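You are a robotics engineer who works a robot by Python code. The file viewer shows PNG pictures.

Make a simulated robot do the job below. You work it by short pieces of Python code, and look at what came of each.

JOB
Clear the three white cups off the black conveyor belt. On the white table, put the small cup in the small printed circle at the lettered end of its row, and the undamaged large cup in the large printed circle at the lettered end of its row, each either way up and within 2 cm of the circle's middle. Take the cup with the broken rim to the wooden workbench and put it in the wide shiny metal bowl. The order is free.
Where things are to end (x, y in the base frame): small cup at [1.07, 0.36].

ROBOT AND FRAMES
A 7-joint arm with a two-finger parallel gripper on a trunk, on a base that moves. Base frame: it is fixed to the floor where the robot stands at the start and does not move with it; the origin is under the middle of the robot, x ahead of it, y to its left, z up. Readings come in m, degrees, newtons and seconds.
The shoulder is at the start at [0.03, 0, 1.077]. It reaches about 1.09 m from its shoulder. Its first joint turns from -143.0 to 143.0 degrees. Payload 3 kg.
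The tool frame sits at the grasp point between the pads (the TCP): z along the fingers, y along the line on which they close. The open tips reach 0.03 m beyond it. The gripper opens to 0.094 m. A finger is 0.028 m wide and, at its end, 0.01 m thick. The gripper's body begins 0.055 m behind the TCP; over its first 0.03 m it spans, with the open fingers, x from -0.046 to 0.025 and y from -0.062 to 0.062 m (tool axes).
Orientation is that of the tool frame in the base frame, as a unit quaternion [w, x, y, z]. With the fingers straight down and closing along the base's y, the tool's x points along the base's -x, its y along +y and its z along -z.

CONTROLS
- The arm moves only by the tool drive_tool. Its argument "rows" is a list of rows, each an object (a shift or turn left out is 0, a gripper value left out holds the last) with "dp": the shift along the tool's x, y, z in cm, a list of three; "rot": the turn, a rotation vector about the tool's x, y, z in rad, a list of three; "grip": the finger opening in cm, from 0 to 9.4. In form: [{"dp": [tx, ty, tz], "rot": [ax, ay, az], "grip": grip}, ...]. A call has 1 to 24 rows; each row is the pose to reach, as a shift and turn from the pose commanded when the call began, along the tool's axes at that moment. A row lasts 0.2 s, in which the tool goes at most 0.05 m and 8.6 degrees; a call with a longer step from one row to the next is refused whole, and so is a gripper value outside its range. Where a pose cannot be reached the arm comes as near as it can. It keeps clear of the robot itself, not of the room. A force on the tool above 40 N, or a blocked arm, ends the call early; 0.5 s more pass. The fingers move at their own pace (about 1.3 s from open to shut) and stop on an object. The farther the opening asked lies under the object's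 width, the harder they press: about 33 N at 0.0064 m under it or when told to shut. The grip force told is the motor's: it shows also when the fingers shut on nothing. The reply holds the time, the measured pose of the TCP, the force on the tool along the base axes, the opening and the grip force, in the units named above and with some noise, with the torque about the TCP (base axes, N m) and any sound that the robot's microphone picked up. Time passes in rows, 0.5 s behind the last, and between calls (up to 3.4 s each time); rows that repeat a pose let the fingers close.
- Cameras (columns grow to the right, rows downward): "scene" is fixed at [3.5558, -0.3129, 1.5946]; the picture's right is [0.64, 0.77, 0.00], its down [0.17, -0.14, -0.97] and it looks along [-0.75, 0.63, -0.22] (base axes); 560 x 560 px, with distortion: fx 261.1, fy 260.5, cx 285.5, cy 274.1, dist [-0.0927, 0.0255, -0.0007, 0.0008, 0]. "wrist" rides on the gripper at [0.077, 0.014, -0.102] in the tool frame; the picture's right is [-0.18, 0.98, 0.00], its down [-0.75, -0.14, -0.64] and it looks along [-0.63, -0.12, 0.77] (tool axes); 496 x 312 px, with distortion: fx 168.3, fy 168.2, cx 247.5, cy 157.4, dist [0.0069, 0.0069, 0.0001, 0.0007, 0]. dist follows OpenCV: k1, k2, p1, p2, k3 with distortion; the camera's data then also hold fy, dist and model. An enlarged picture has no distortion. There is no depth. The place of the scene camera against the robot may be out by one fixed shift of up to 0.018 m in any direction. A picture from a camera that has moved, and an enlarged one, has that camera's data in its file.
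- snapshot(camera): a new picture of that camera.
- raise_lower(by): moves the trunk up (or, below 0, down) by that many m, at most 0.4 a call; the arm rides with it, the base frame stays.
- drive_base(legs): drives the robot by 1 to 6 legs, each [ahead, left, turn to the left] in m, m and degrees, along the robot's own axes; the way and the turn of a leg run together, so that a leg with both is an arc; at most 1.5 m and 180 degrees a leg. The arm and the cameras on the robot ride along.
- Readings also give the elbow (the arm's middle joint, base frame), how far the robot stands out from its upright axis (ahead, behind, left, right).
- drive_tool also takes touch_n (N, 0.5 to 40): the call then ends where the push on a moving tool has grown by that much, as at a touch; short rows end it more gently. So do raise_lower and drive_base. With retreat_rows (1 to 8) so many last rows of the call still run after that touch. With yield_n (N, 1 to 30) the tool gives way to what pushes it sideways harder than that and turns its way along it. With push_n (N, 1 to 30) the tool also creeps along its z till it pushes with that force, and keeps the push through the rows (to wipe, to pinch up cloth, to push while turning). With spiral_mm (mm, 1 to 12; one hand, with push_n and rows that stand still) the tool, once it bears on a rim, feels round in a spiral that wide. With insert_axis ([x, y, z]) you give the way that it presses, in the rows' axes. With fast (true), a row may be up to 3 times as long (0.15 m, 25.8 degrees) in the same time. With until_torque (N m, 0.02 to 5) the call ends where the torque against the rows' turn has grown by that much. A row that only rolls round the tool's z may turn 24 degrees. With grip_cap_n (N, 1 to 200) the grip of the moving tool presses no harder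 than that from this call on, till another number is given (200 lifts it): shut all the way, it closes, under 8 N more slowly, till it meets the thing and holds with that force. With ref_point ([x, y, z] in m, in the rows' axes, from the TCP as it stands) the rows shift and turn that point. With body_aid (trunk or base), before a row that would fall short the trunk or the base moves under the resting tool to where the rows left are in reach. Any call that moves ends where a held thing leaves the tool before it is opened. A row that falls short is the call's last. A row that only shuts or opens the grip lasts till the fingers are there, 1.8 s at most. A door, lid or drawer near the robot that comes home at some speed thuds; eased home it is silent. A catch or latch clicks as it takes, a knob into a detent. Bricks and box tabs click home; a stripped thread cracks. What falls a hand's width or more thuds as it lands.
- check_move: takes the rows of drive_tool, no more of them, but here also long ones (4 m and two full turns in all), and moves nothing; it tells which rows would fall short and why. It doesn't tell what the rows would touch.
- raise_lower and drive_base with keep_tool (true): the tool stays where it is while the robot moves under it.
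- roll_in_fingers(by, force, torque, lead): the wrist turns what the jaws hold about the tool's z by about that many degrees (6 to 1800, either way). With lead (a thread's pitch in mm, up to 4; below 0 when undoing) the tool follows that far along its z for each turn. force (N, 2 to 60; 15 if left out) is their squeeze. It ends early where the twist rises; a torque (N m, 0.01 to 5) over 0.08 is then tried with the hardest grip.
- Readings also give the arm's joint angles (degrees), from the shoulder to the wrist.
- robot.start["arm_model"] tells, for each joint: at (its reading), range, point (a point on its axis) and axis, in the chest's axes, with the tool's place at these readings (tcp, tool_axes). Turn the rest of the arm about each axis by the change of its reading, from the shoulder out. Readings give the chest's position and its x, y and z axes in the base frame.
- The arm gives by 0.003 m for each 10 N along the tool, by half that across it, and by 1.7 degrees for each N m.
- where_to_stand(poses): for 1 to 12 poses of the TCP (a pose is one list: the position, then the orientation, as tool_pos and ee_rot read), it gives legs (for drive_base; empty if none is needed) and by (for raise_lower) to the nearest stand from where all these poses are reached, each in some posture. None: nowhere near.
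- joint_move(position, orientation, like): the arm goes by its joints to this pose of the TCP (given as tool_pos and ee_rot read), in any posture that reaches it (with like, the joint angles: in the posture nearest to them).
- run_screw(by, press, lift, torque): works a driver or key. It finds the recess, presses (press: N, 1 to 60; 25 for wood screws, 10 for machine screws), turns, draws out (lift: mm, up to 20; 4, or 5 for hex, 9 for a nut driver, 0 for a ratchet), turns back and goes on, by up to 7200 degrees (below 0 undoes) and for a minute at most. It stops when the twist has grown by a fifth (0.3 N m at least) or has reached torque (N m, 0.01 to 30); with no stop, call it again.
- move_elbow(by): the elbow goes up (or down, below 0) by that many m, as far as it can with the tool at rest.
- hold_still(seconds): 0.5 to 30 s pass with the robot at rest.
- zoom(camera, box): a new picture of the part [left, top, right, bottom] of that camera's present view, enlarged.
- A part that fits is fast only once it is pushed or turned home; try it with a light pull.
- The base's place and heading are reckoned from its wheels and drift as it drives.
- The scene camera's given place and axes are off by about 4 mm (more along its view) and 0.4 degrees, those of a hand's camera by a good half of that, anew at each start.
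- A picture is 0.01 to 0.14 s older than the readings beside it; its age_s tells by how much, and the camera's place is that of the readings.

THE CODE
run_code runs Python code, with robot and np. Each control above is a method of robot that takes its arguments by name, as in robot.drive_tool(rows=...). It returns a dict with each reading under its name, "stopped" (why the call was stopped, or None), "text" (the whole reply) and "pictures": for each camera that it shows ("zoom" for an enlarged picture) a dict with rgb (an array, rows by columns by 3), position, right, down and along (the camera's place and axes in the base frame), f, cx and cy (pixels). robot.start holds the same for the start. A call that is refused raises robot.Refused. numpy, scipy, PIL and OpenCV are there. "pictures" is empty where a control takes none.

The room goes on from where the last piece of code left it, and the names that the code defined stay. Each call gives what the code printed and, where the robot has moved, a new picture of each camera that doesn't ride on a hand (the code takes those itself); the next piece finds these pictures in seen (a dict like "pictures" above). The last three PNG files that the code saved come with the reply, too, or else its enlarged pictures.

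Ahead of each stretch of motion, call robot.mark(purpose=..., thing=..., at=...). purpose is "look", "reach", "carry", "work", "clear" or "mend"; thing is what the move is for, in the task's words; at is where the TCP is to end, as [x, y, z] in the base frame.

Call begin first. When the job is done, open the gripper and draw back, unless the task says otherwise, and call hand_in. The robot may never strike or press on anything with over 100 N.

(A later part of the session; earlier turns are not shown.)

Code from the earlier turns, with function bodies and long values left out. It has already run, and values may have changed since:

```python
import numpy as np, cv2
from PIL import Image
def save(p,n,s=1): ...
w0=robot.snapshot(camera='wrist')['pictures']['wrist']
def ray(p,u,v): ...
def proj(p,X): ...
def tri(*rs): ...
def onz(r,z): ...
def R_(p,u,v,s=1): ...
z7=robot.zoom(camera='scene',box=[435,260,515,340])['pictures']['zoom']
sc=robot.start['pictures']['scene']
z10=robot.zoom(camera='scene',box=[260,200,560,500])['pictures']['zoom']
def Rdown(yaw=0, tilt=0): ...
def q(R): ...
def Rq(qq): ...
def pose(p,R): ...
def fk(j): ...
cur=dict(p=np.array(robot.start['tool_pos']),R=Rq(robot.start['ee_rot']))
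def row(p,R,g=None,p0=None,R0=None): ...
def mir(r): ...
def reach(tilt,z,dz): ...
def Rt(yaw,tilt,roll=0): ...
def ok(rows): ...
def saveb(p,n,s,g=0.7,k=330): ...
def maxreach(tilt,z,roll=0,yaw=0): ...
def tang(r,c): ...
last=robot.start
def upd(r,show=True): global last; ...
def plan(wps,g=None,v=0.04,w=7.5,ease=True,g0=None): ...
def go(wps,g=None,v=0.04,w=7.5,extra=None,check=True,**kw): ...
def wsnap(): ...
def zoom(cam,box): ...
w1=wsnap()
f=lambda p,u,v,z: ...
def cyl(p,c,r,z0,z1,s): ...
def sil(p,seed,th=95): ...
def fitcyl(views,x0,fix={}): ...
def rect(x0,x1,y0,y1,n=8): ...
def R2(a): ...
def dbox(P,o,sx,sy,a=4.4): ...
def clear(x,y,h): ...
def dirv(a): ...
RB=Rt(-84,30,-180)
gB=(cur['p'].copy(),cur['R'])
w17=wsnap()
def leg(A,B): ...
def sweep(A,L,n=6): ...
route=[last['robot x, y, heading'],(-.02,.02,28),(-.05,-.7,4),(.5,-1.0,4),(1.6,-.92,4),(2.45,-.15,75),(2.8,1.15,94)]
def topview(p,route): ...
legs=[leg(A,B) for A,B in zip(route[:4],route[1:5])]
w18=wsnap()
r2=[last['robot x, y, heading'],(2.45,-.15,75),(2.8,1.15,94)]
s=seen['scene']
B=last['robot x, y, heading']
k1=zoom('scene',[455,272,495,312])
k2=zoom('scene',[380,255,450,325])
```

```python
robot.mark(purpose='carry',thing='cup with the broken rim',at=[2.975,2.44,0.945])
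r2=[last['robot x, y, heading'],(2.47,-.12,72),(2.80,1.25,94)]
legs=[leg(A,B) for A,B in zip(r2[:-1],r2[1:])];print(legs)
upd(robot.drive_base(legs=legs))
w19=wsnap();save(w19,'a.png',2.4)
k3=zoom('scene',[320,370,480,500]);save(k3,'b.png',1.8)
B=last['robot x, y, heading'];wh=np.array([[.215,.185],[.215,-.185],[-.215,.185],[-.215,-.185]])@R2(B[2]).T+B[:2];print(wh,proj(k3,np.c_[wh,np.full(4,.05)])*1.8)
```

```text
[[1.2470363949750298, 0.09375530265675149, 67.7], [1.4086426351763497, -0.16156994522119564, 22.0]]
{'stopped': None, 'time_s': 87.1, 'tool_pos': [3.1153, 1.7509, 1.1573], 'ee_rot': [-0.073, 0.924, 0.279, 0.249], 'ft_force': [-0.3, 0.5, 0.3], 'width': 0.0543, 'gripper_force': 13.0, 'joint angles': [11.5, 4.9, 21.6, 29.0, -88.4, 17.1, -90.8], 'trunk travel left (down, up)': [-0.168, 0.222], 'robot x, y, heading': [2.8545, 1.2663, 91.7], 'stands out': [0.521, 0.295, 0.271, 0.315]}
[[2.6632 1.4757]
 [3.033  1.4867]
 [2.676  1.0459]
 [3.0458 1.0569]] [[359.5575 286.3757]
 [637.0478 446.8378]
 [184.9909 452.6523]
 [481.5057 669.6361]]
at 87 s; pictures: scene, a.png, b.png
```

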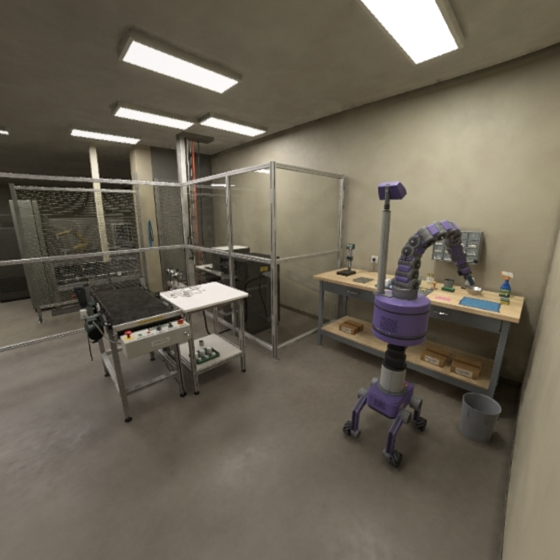

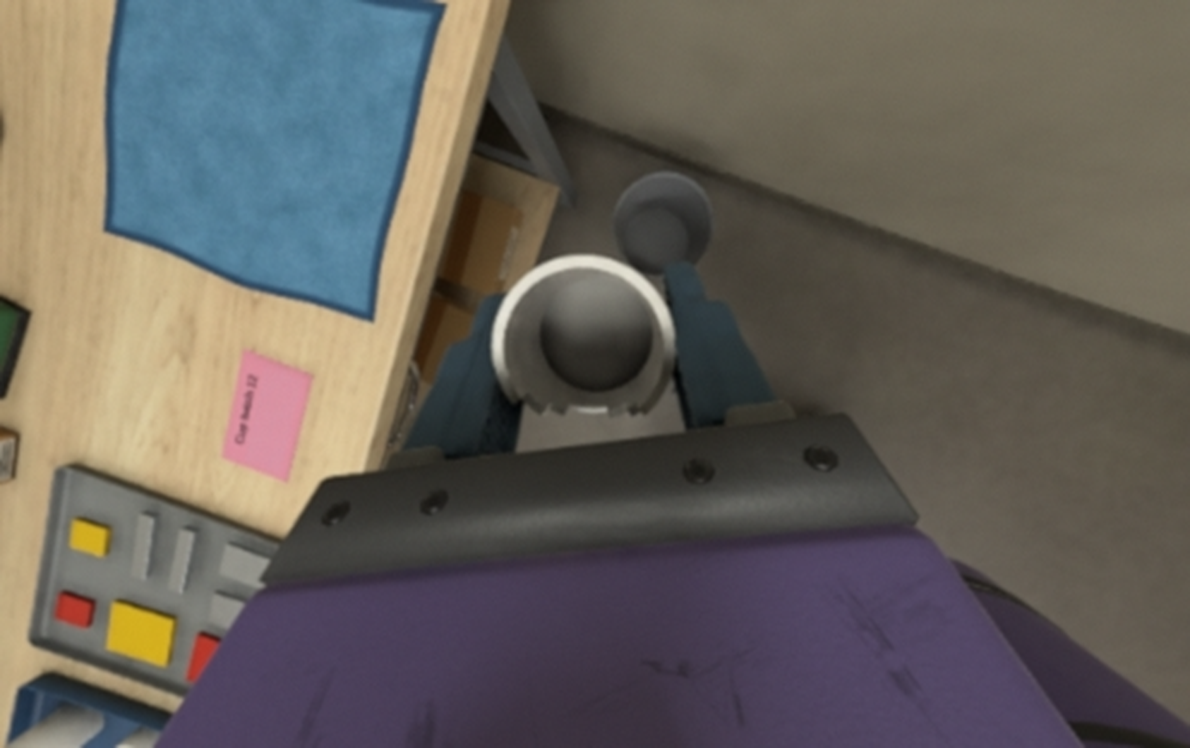

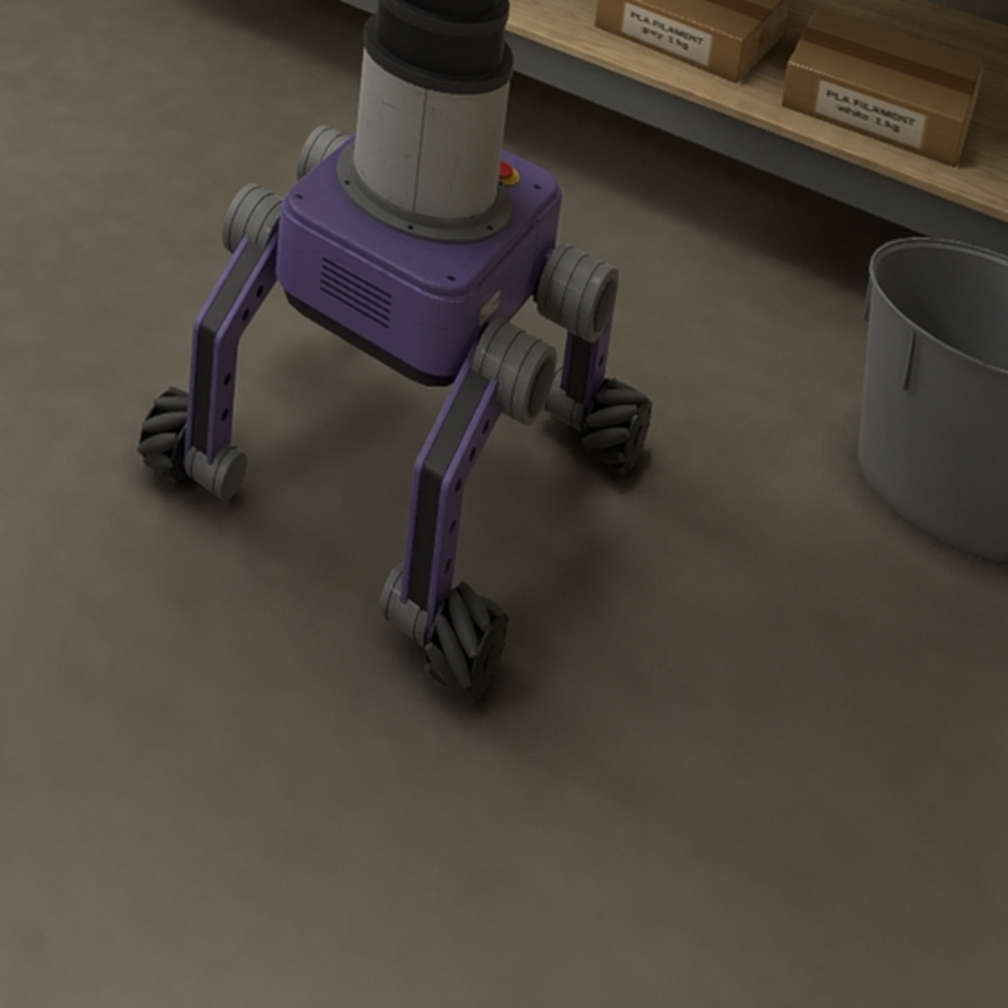

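```python
print('wheels scene',[onz(R_(k3,u,v,1.8),.05) for u,v in ((617,426),(172,436),(466,642))])
for a,b,pp,ss in (((374,320),(80,783),k1,1.8),((105,231),(221,602),k1,1.8),((443,4),(717,577),z7,1.6),((287,481),(765,609),k2,1.8)):
    A=onz(R_(w19,*a,2.4),.9);Bq=onz(R_(pp,*b,ss),.9);print(A,Bq,A-Bq)
print('edge',onz(R_(w19,510,0,2.4),.86),onz(R_(w19,385,465,2.4),.86),'shelf',onz(R_(w19,558,187,2.4),.25),'bin',onz(R_(w19,663,224,2.4),.3))
def ony(r,y): o,d=r;return o+d*(y-o[1])/d[1]
bk=ony(R_(z7,483,55,1.6),2.65);print('cab back',bk,'front',onz(R_(z7,441,79,1.6),bk[2]))
```

```text
wheels scene [array([3.0028, 1.5015, 0.05  ]), array([2.6495, 1.0547, 0.05  ]), array([3.0197, 1.0745, 0.05  ])]
[3.0178 1.9722 0.9   ] [2.9744 1.9903 0.9   ] [ 0.0434 -0.0181  0.    ]
[2.9857 2.2497 0.9   ] [2.9403 2.2675 0.9   ] [ 0.0454 -0.0178  0.    ]
[3.2961 1.9987 0.9   ] [3.2542 2.0253 0.9   ] [ 0.0419 -0.0266  0.    ]
[2.8115 2.0067 0.9   ] [2.7695 2.0242 0.9   ] [ 0.0419 -0.0175  0.    ]
edge [3.3393 1.9668 0.86  ] [2.8514 1.9298 0.86  ] shelf [3.3181 2.0278 0.25  ] bin [3.3313 1.759  0.3   ]
cab back [2.9355 2.65   1.1638] front [2.9452 2.4741 1.1638]
at 87 s; pictures: none, as the robot has not moved
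```

```python
robot.mark(purpose='carry',thing='cup with the broken rim',at=[3.02,2.42,0.945])
upd(robot.drive_base(legs=[leg(last['robot x, y, heading'],(2.835,1.615,100))]))
w20=wsnap();save(w20,'a.png',2.4)
k4=zoom('scene',[380,200,540,440]);save(k4,'b.png',1.8)
for yaw in (45,55,65):
    R=Rt(yaw,30,-180)
    print(yaw,robot.check_move(rows=plan([([3.015,2.33,1.04],R),([3.02,2.42,1.01],R),([3.02,2.42,.935],R)]))['text'])
```

```text
{'stopped': None, 'time_s': 89.5, 'tool_pos': [3.0209, 2.1341, 1.157], 'ee_rot': [-0.09, 0.902, 0.344, 0.243], 'ft_force': [0.4, 0.0, -0.4], 'width': 0.0543, 'gripper_force': 12.4, 'joint angles': [11.5, 4.9, 21.6, 29.0, -88.4, 17.1, -90.8], 'trunk travel left (down, up)': [-0.168, 0.222], 'robot x, y, heading': [2.8336, 1.6207, 100.1], 'stands out': [0.522, 0.294, 0.271, 0.315]}
45 every row is in reach
55 every row is in reach
65 every row is in reach
at 90 s; pictures: scene, a.png, b.png
```

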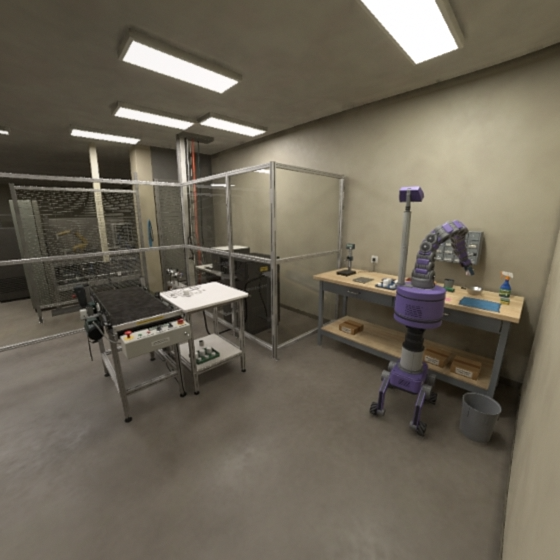

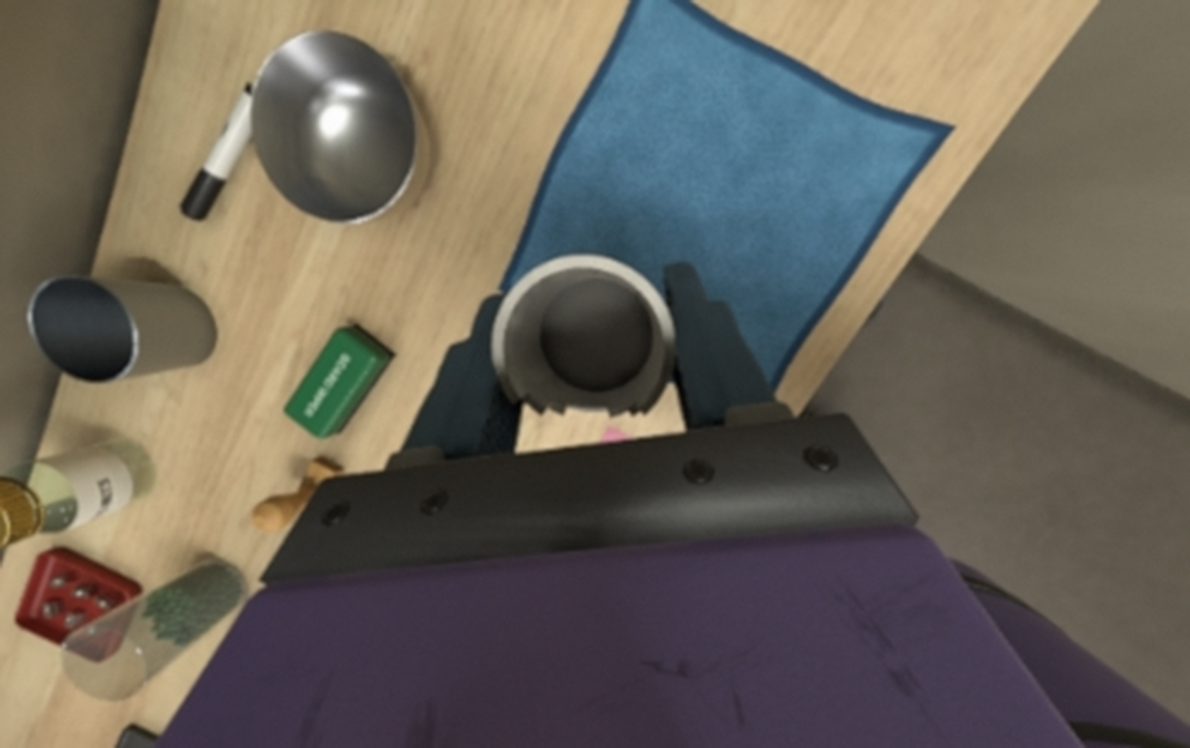

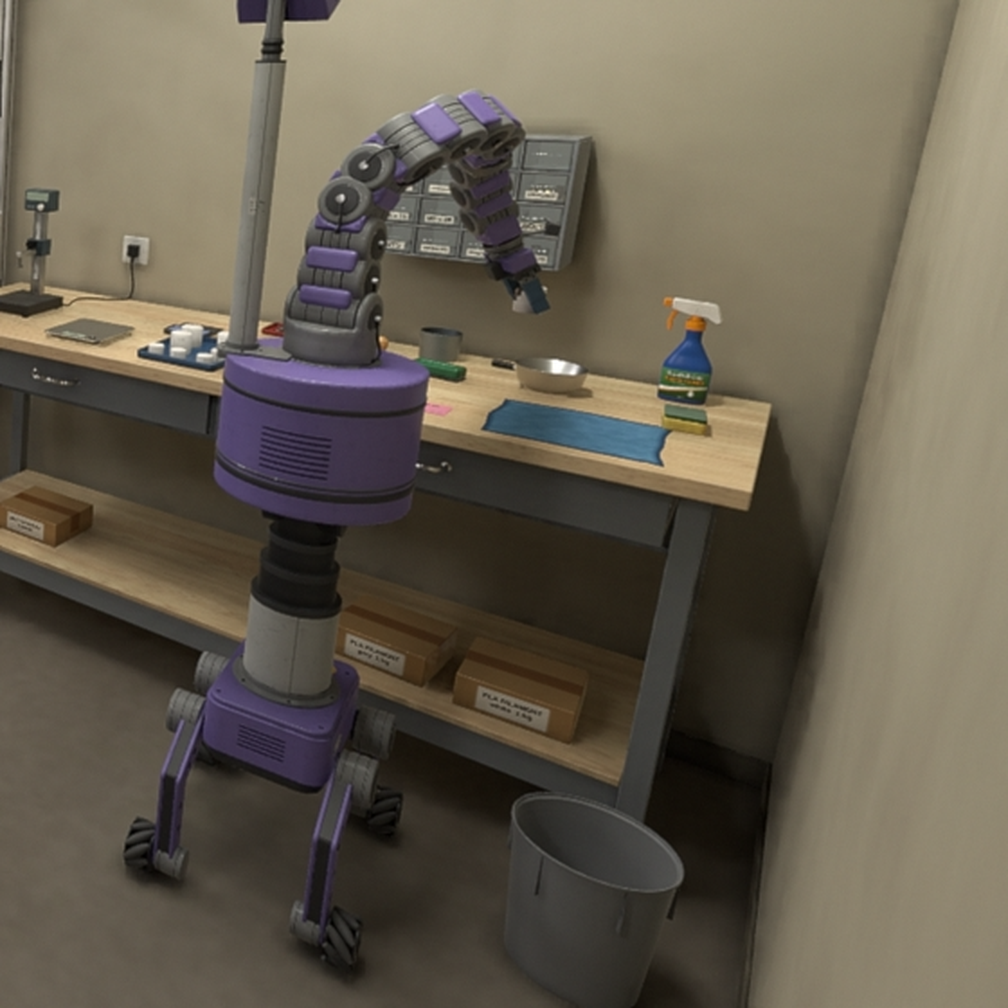

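```python
print(tri(R_(w19,443,4,2.4),R_(w20,954,127,2.4)),tri(R_(w19,105,231,2.4),R_(w20,500,290,2.4)))
rim=[(325,31),(275,53),(251,115),(272,182),(345,222),(395,197),(416,135),(385,60)]
def fitcirc(P):
    A=np.c_[2*P[:,:2],np.ones(len(P))];x=np.linalg.lstsq(A,(P[:,:2]**2).sum(1),rcond=None)[0];r=np.sqrt(x[2]+x[0]**2+x[1]**2);return x[:2],r,np.abs(np.linalg.norm(P[:,:2]-x[:2],axis=1)-r).max()
for z in (.935,.945,.955): print(z,fitcirc(np.array([onz(R_(w20,u,v,2.4),z) for u,v in rim])))
```

```text
(array([3.294 , 1.9958, 0.9041]), [0.00037678640709941233, 0.00037678640710027563]) (array([2.9872, 2.2442, 0.9042]), [0.000114916996124199, 0.00011491699612542087])
0.935 (array([3.0264, 2.418 ]), np.float64(0.07058686150161443), np.float64(0.0004947492329776121))
0.945 (array([3.0268, 2.4099]), np.float64(0.06855733701910822), np.float64(0.00048052412563387437))
0.955 (array([3.0272, 2.4017]), np.float64(0.06652781253650616), np.float64(0.0004662990183994381))
at 90 s; pictures: none, as the robot has not moved
```

```python
RW=Rt(52,30,-180);cW=np.array([3.027,2.408,0]);pW=cW-0.007*dirv(52)
robot.mark(purpose='carry',thing='cup with the broken rim',at=(pW+[0,0,.947]).tolist())
go([([3.022,2.33,1.05],Rt(50,30,-180)),(pW+[0,0,1.008],RW)],v=0.035)
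w21=wsnap();save(w21,'a.png',2.4)
k5=zoom('scene',[435,235,515,315]);save(k5,'b.png',1.8)
```

```text
{'stopped': None, 'time_s': 92.0, 'tool_pos': [3.0216, 2.4016, 1.0079], 'ee_rot': [-0.116, 0.867, 0.424, 0.233], 'ft_force': [-0.2, -0.3, -0.2], 'width': 0.0543, 'gripper_force': 12.4, 'joint angles': [-1.1, 24.3, 15.1, 8.9, -25.8, 14.1, -147.1], 'trunk travel left (down, up)': [-0.168, 0.222], 'robot x, y, heading': [2.8335, 1.6205, 100.1], 'stands out': [0.786, 0.293, 0.271, 0.365]}
at 92 s; pictures: scene, a.png, b.png
```

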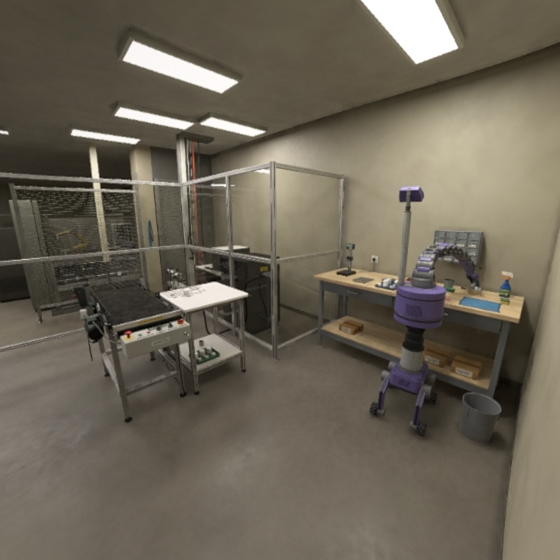

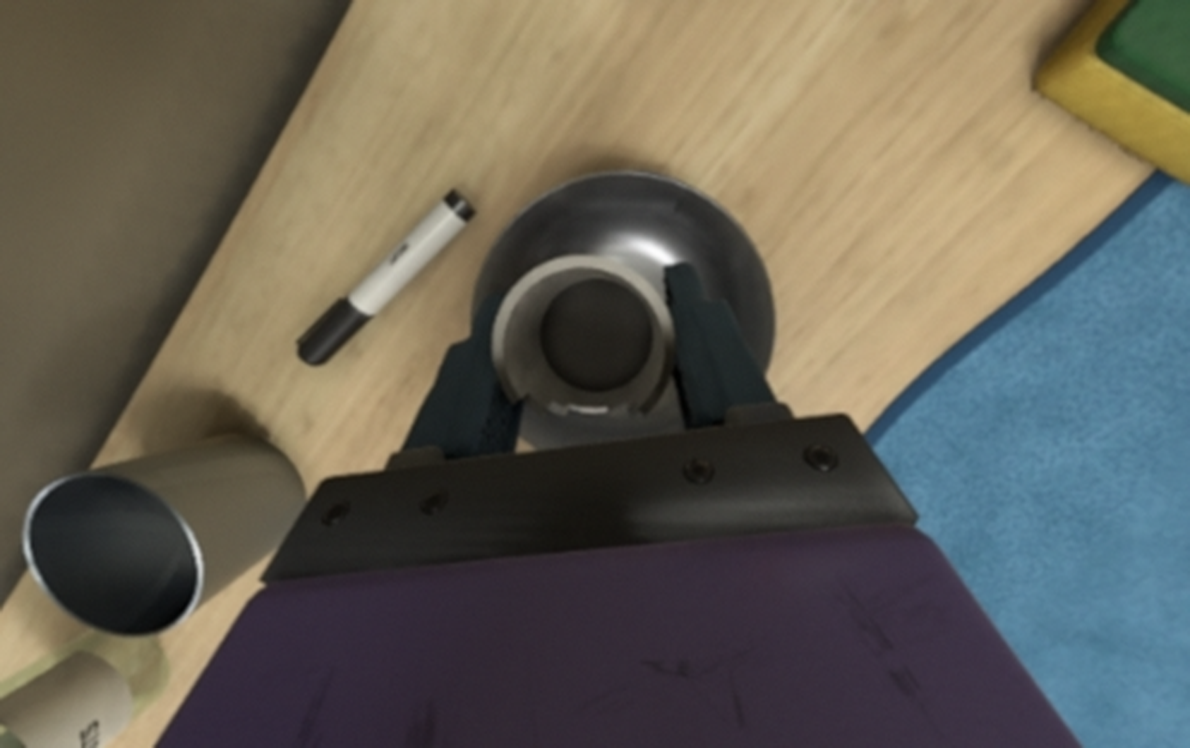

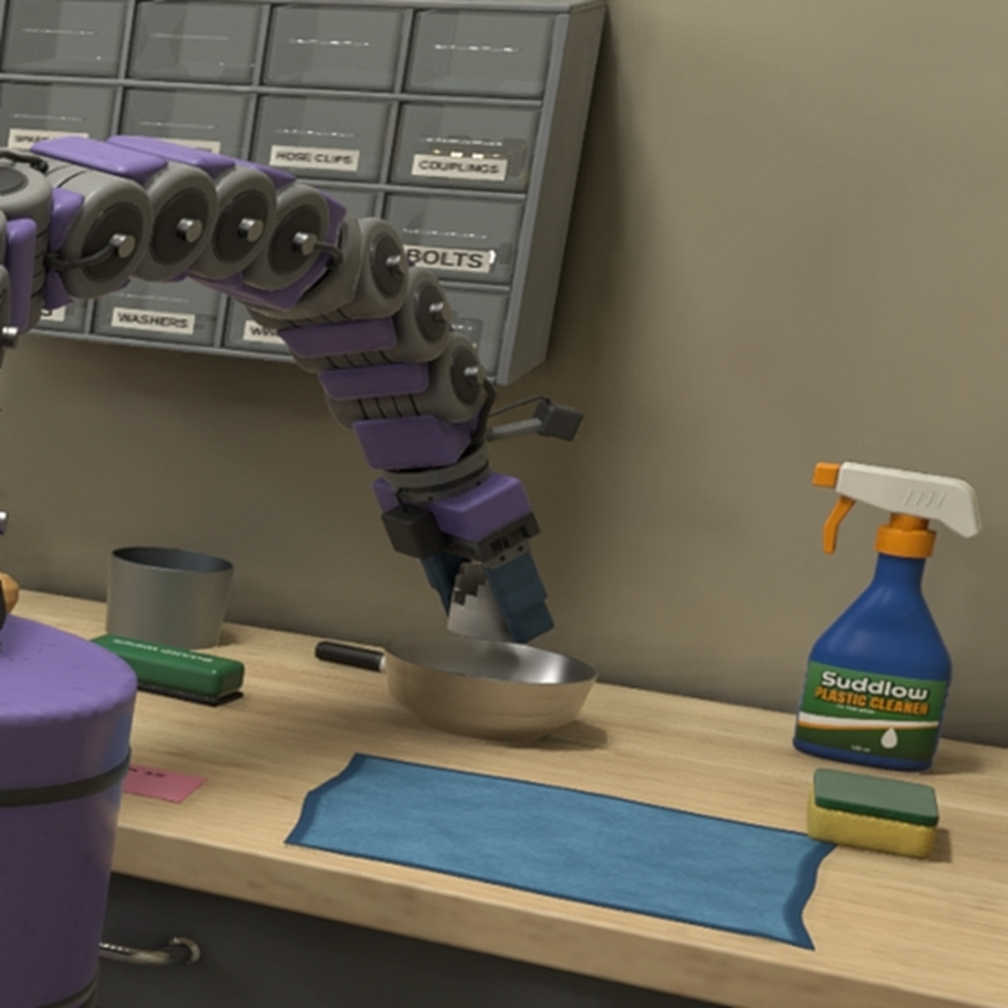

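```python
rim2=[(625,171),(530,204),(474,300),(520,438),(720,207),(775,310),(767,368)]
for z in (.94,.948,.955): print(z,fitcirc(np.array([onz(R_(w21,u,v,2.4),z) for u,v in rim2])))
c,_,_=fitcirc(np.array([onz(R_(w21,u,v,2.4),.948) for u,v in rim2]))
off=onz(R_(w21,584,340,2.4),cur['p'][2]+.009)-cur['p'];print(off)
pW=np.r_[c-off[:2],0];print(pW)
assert np.linalg.norm(pW[:2]-cur['p'][:2])<0.015
go([(pW+[0,0,.985],RW),(pW+[0,0,.936],RW)],v=0.005,touch_n=3)
w22=wsnap();save(w22,'a.png',2.4)
k5=zoom('scene',[450,260,500,310]);save(k5,'b.png',1.8)
```

```text
0.94 (array([3.0273, 2.4021]), np.float64(0.07259353948454754), np.float64(0.00047768735808705054))
0.948 (array([3.028 , 2.4022]), np.float64(0.06961534299299377), np.float64(0.00045808992813539673))
0.955 (array([3.0285, 2.4023]), np.float64(0.06700942106266707), np.float64(0.00044094217669407576))
[0.0039 0.0077 0.009 ]
[3.024  2.3944 0.    ]
{'stopped': "stopped in row 16: the force on the tool changed by as much as was asked; the commanded pose now lies on the row's line, as far along as the tool got", 'time_s': 95.8, 'tool_pos': [3.0244, 2.3961, 0.9378], 'ee_rot': [-0.11, 0.868, 0.424, 0.234], 'ft_force': [-1.3, 0.5, -0.1], 'width': 0.0543, 'gripper_force': 12.0, 'joint angles': [-1.8, 26.7, 15.8, 8.9, -24.2, 12.0, -146.5], 'trunk travel left (down, up)': [-0.167, 0.223], 'robot x, y, heading': [2.8336, 1.6204, 100.1], 'stands out': [0.778, 0.293, 0.271, 0.367]}
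at 96 s; pictures: scene, a.png, b.png
```

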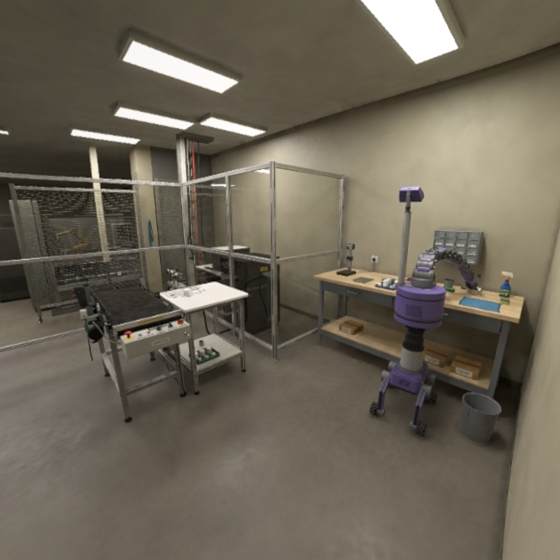

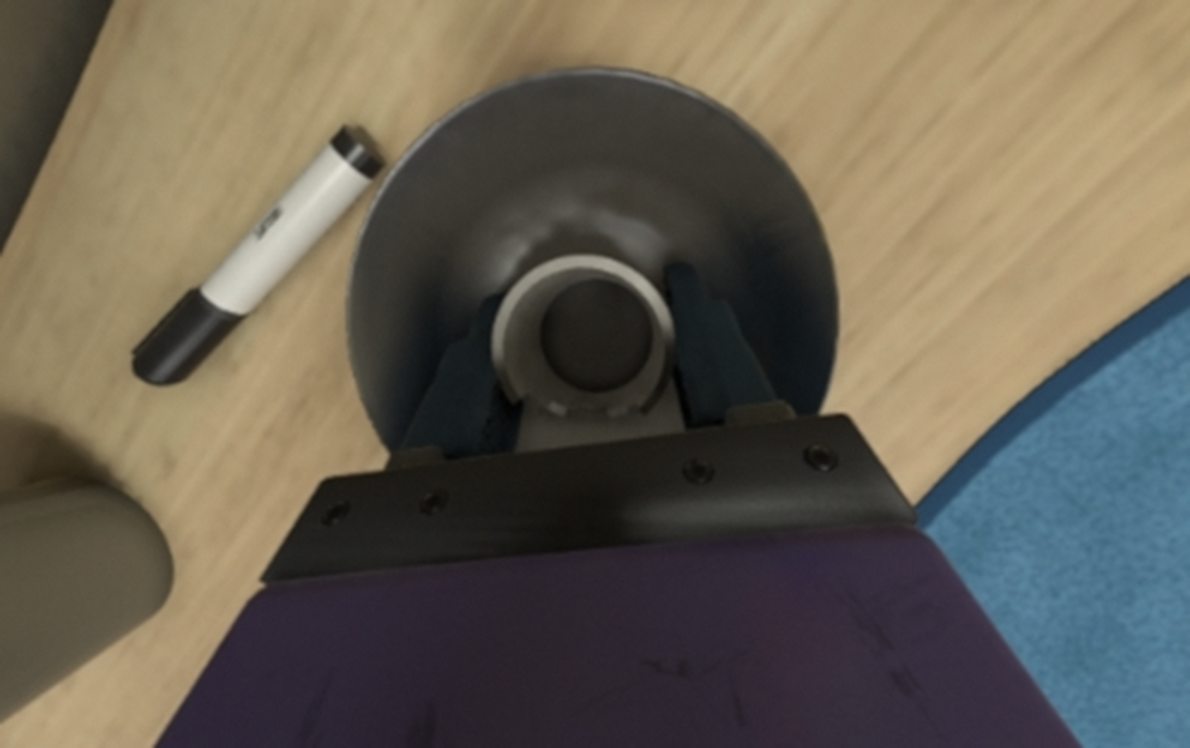

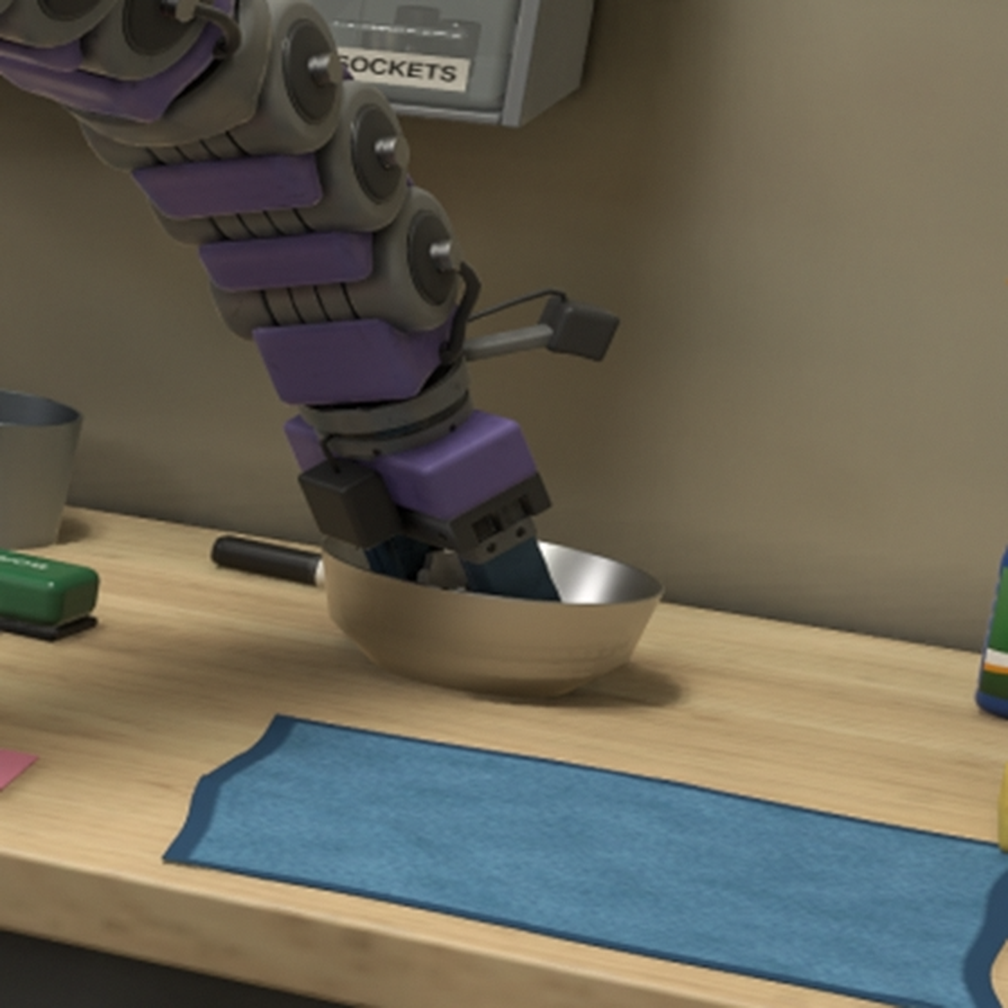

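```python
print('marker ring',tri(R_(w20,212,177,2.4),R_(w21,360,307,2.4),R_(w22,222,301,2.4)))
print('marker end',tri(R_(w21,455,211,2.4),R_(w22,351,161,2.4)))
print('cup bottom',cur['p'][2]-(gB[0][2]-.843))
```

```text
marker ring (array([2.93  , 2.5245, 0.9058]), [0.0014123293210505728, 0.001819064287433184, 0.0004756486567854465])
marker end (array([3.0126, 2.5119, 0.91  ]), [0.0004859802547480007, 0.000485980254748757])
cup bottom 0.8966999999999999
at 96 s; pictures: none, as the robot has not moved
```

```python
robot.mark(purpose='clear',thing='cup with the broken rim',at=[2.99,2.24,1.10])
rows=plan([(cur['p']+[-.004,-.006,.07],RW),([2.99,2.24,1.10],RW)],g=6.6,v=0.03)
for r_ in rows:
    if (cur['p']+cur['R'].apply(np.array(r_['dp'])/100))[2]>1.0: r_['grip']=9.4
rows=[dict(grip=6.6)]+rows
t=robot.check_move(rows=rows)['text'];print(t)
if t.startswith('every'): upd(robot.drive_tool(rows=rows))
w23=wsnap();save(w23,'a.png',2.4)
k6=zoom('scene',[435,260,515,340]);save(k6,'b.png',1.6)
k7=zoom('scene',[85,250,225,345]);save(k7,'c.png',2)
```

```text
every row is in reach
{'stopped': None, 'time_s': 98.7, 'tool_pos': [2.9917, 2.2378, 1.1014], 'ee_rot': [-0.115, 0.867, 0.424, 0.234], 'ft_force': [-0.2, 0.5, -0.1], 'width': 0.0935, 'gripper_force': 0.0, 'joint angles': [6.2, 11.0, 16.5, 24.5, -76.0, 11.8, -102.8], 'trunk travel left (down, up)': [-0.167, 0.223], 'robot x, y, heading': [2.8335, 1.6203, 100.1], 'stands out': [0.644, 0.294, 0.271, 0.319]}
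at 99 s; pictures: scene, a.png, b.png, c.png
```

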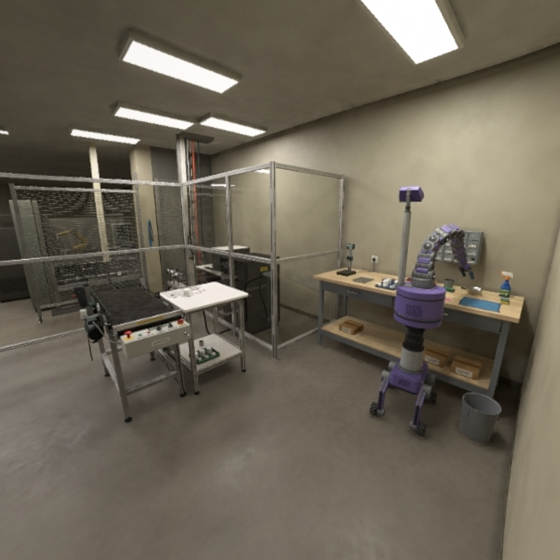

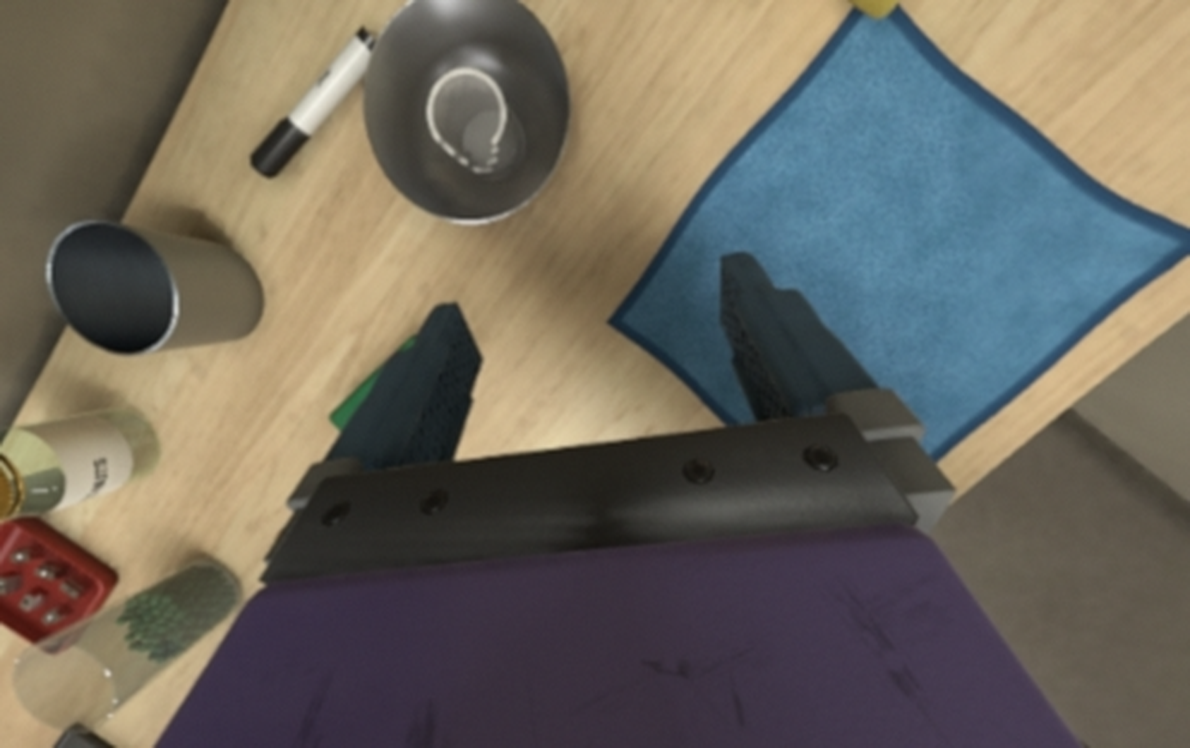

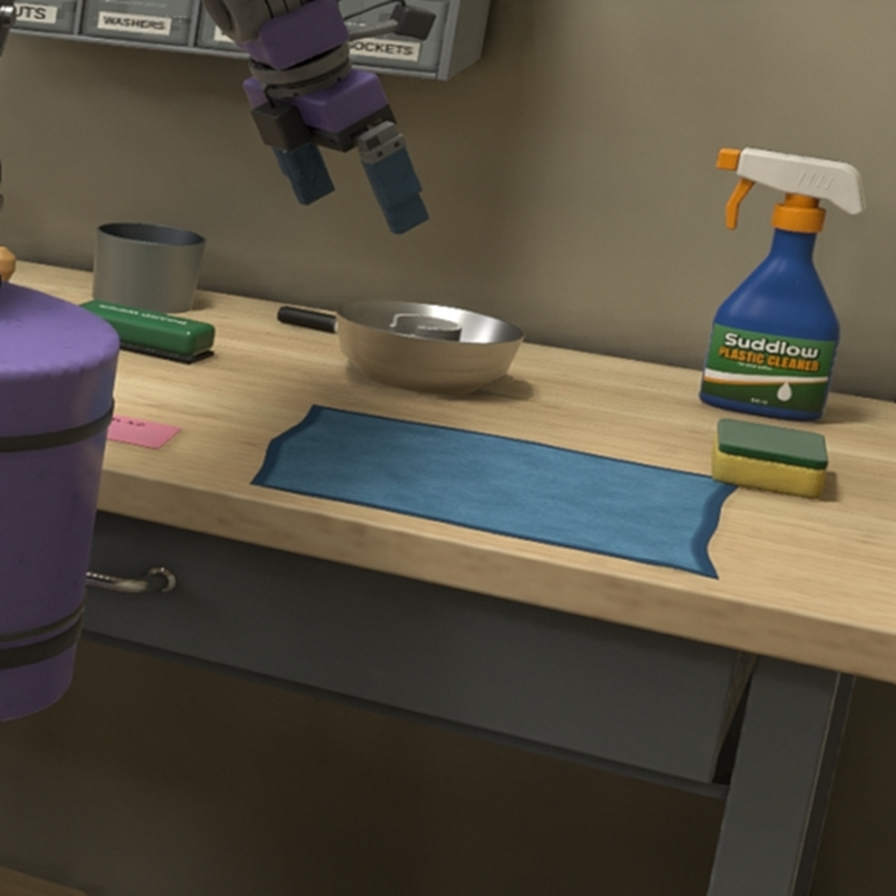

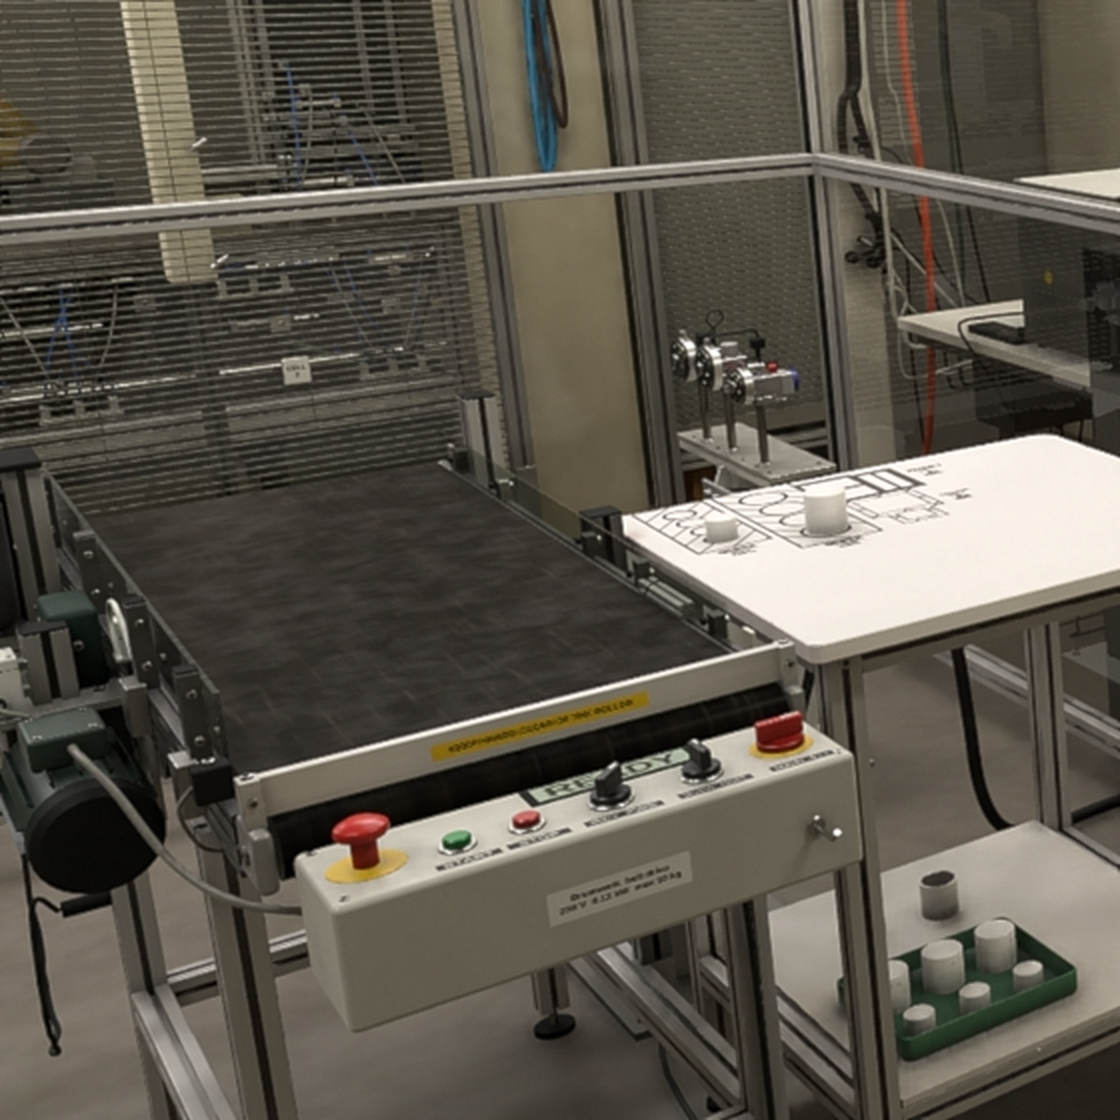

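Request:
hand_in()

```text
Handed in.
```

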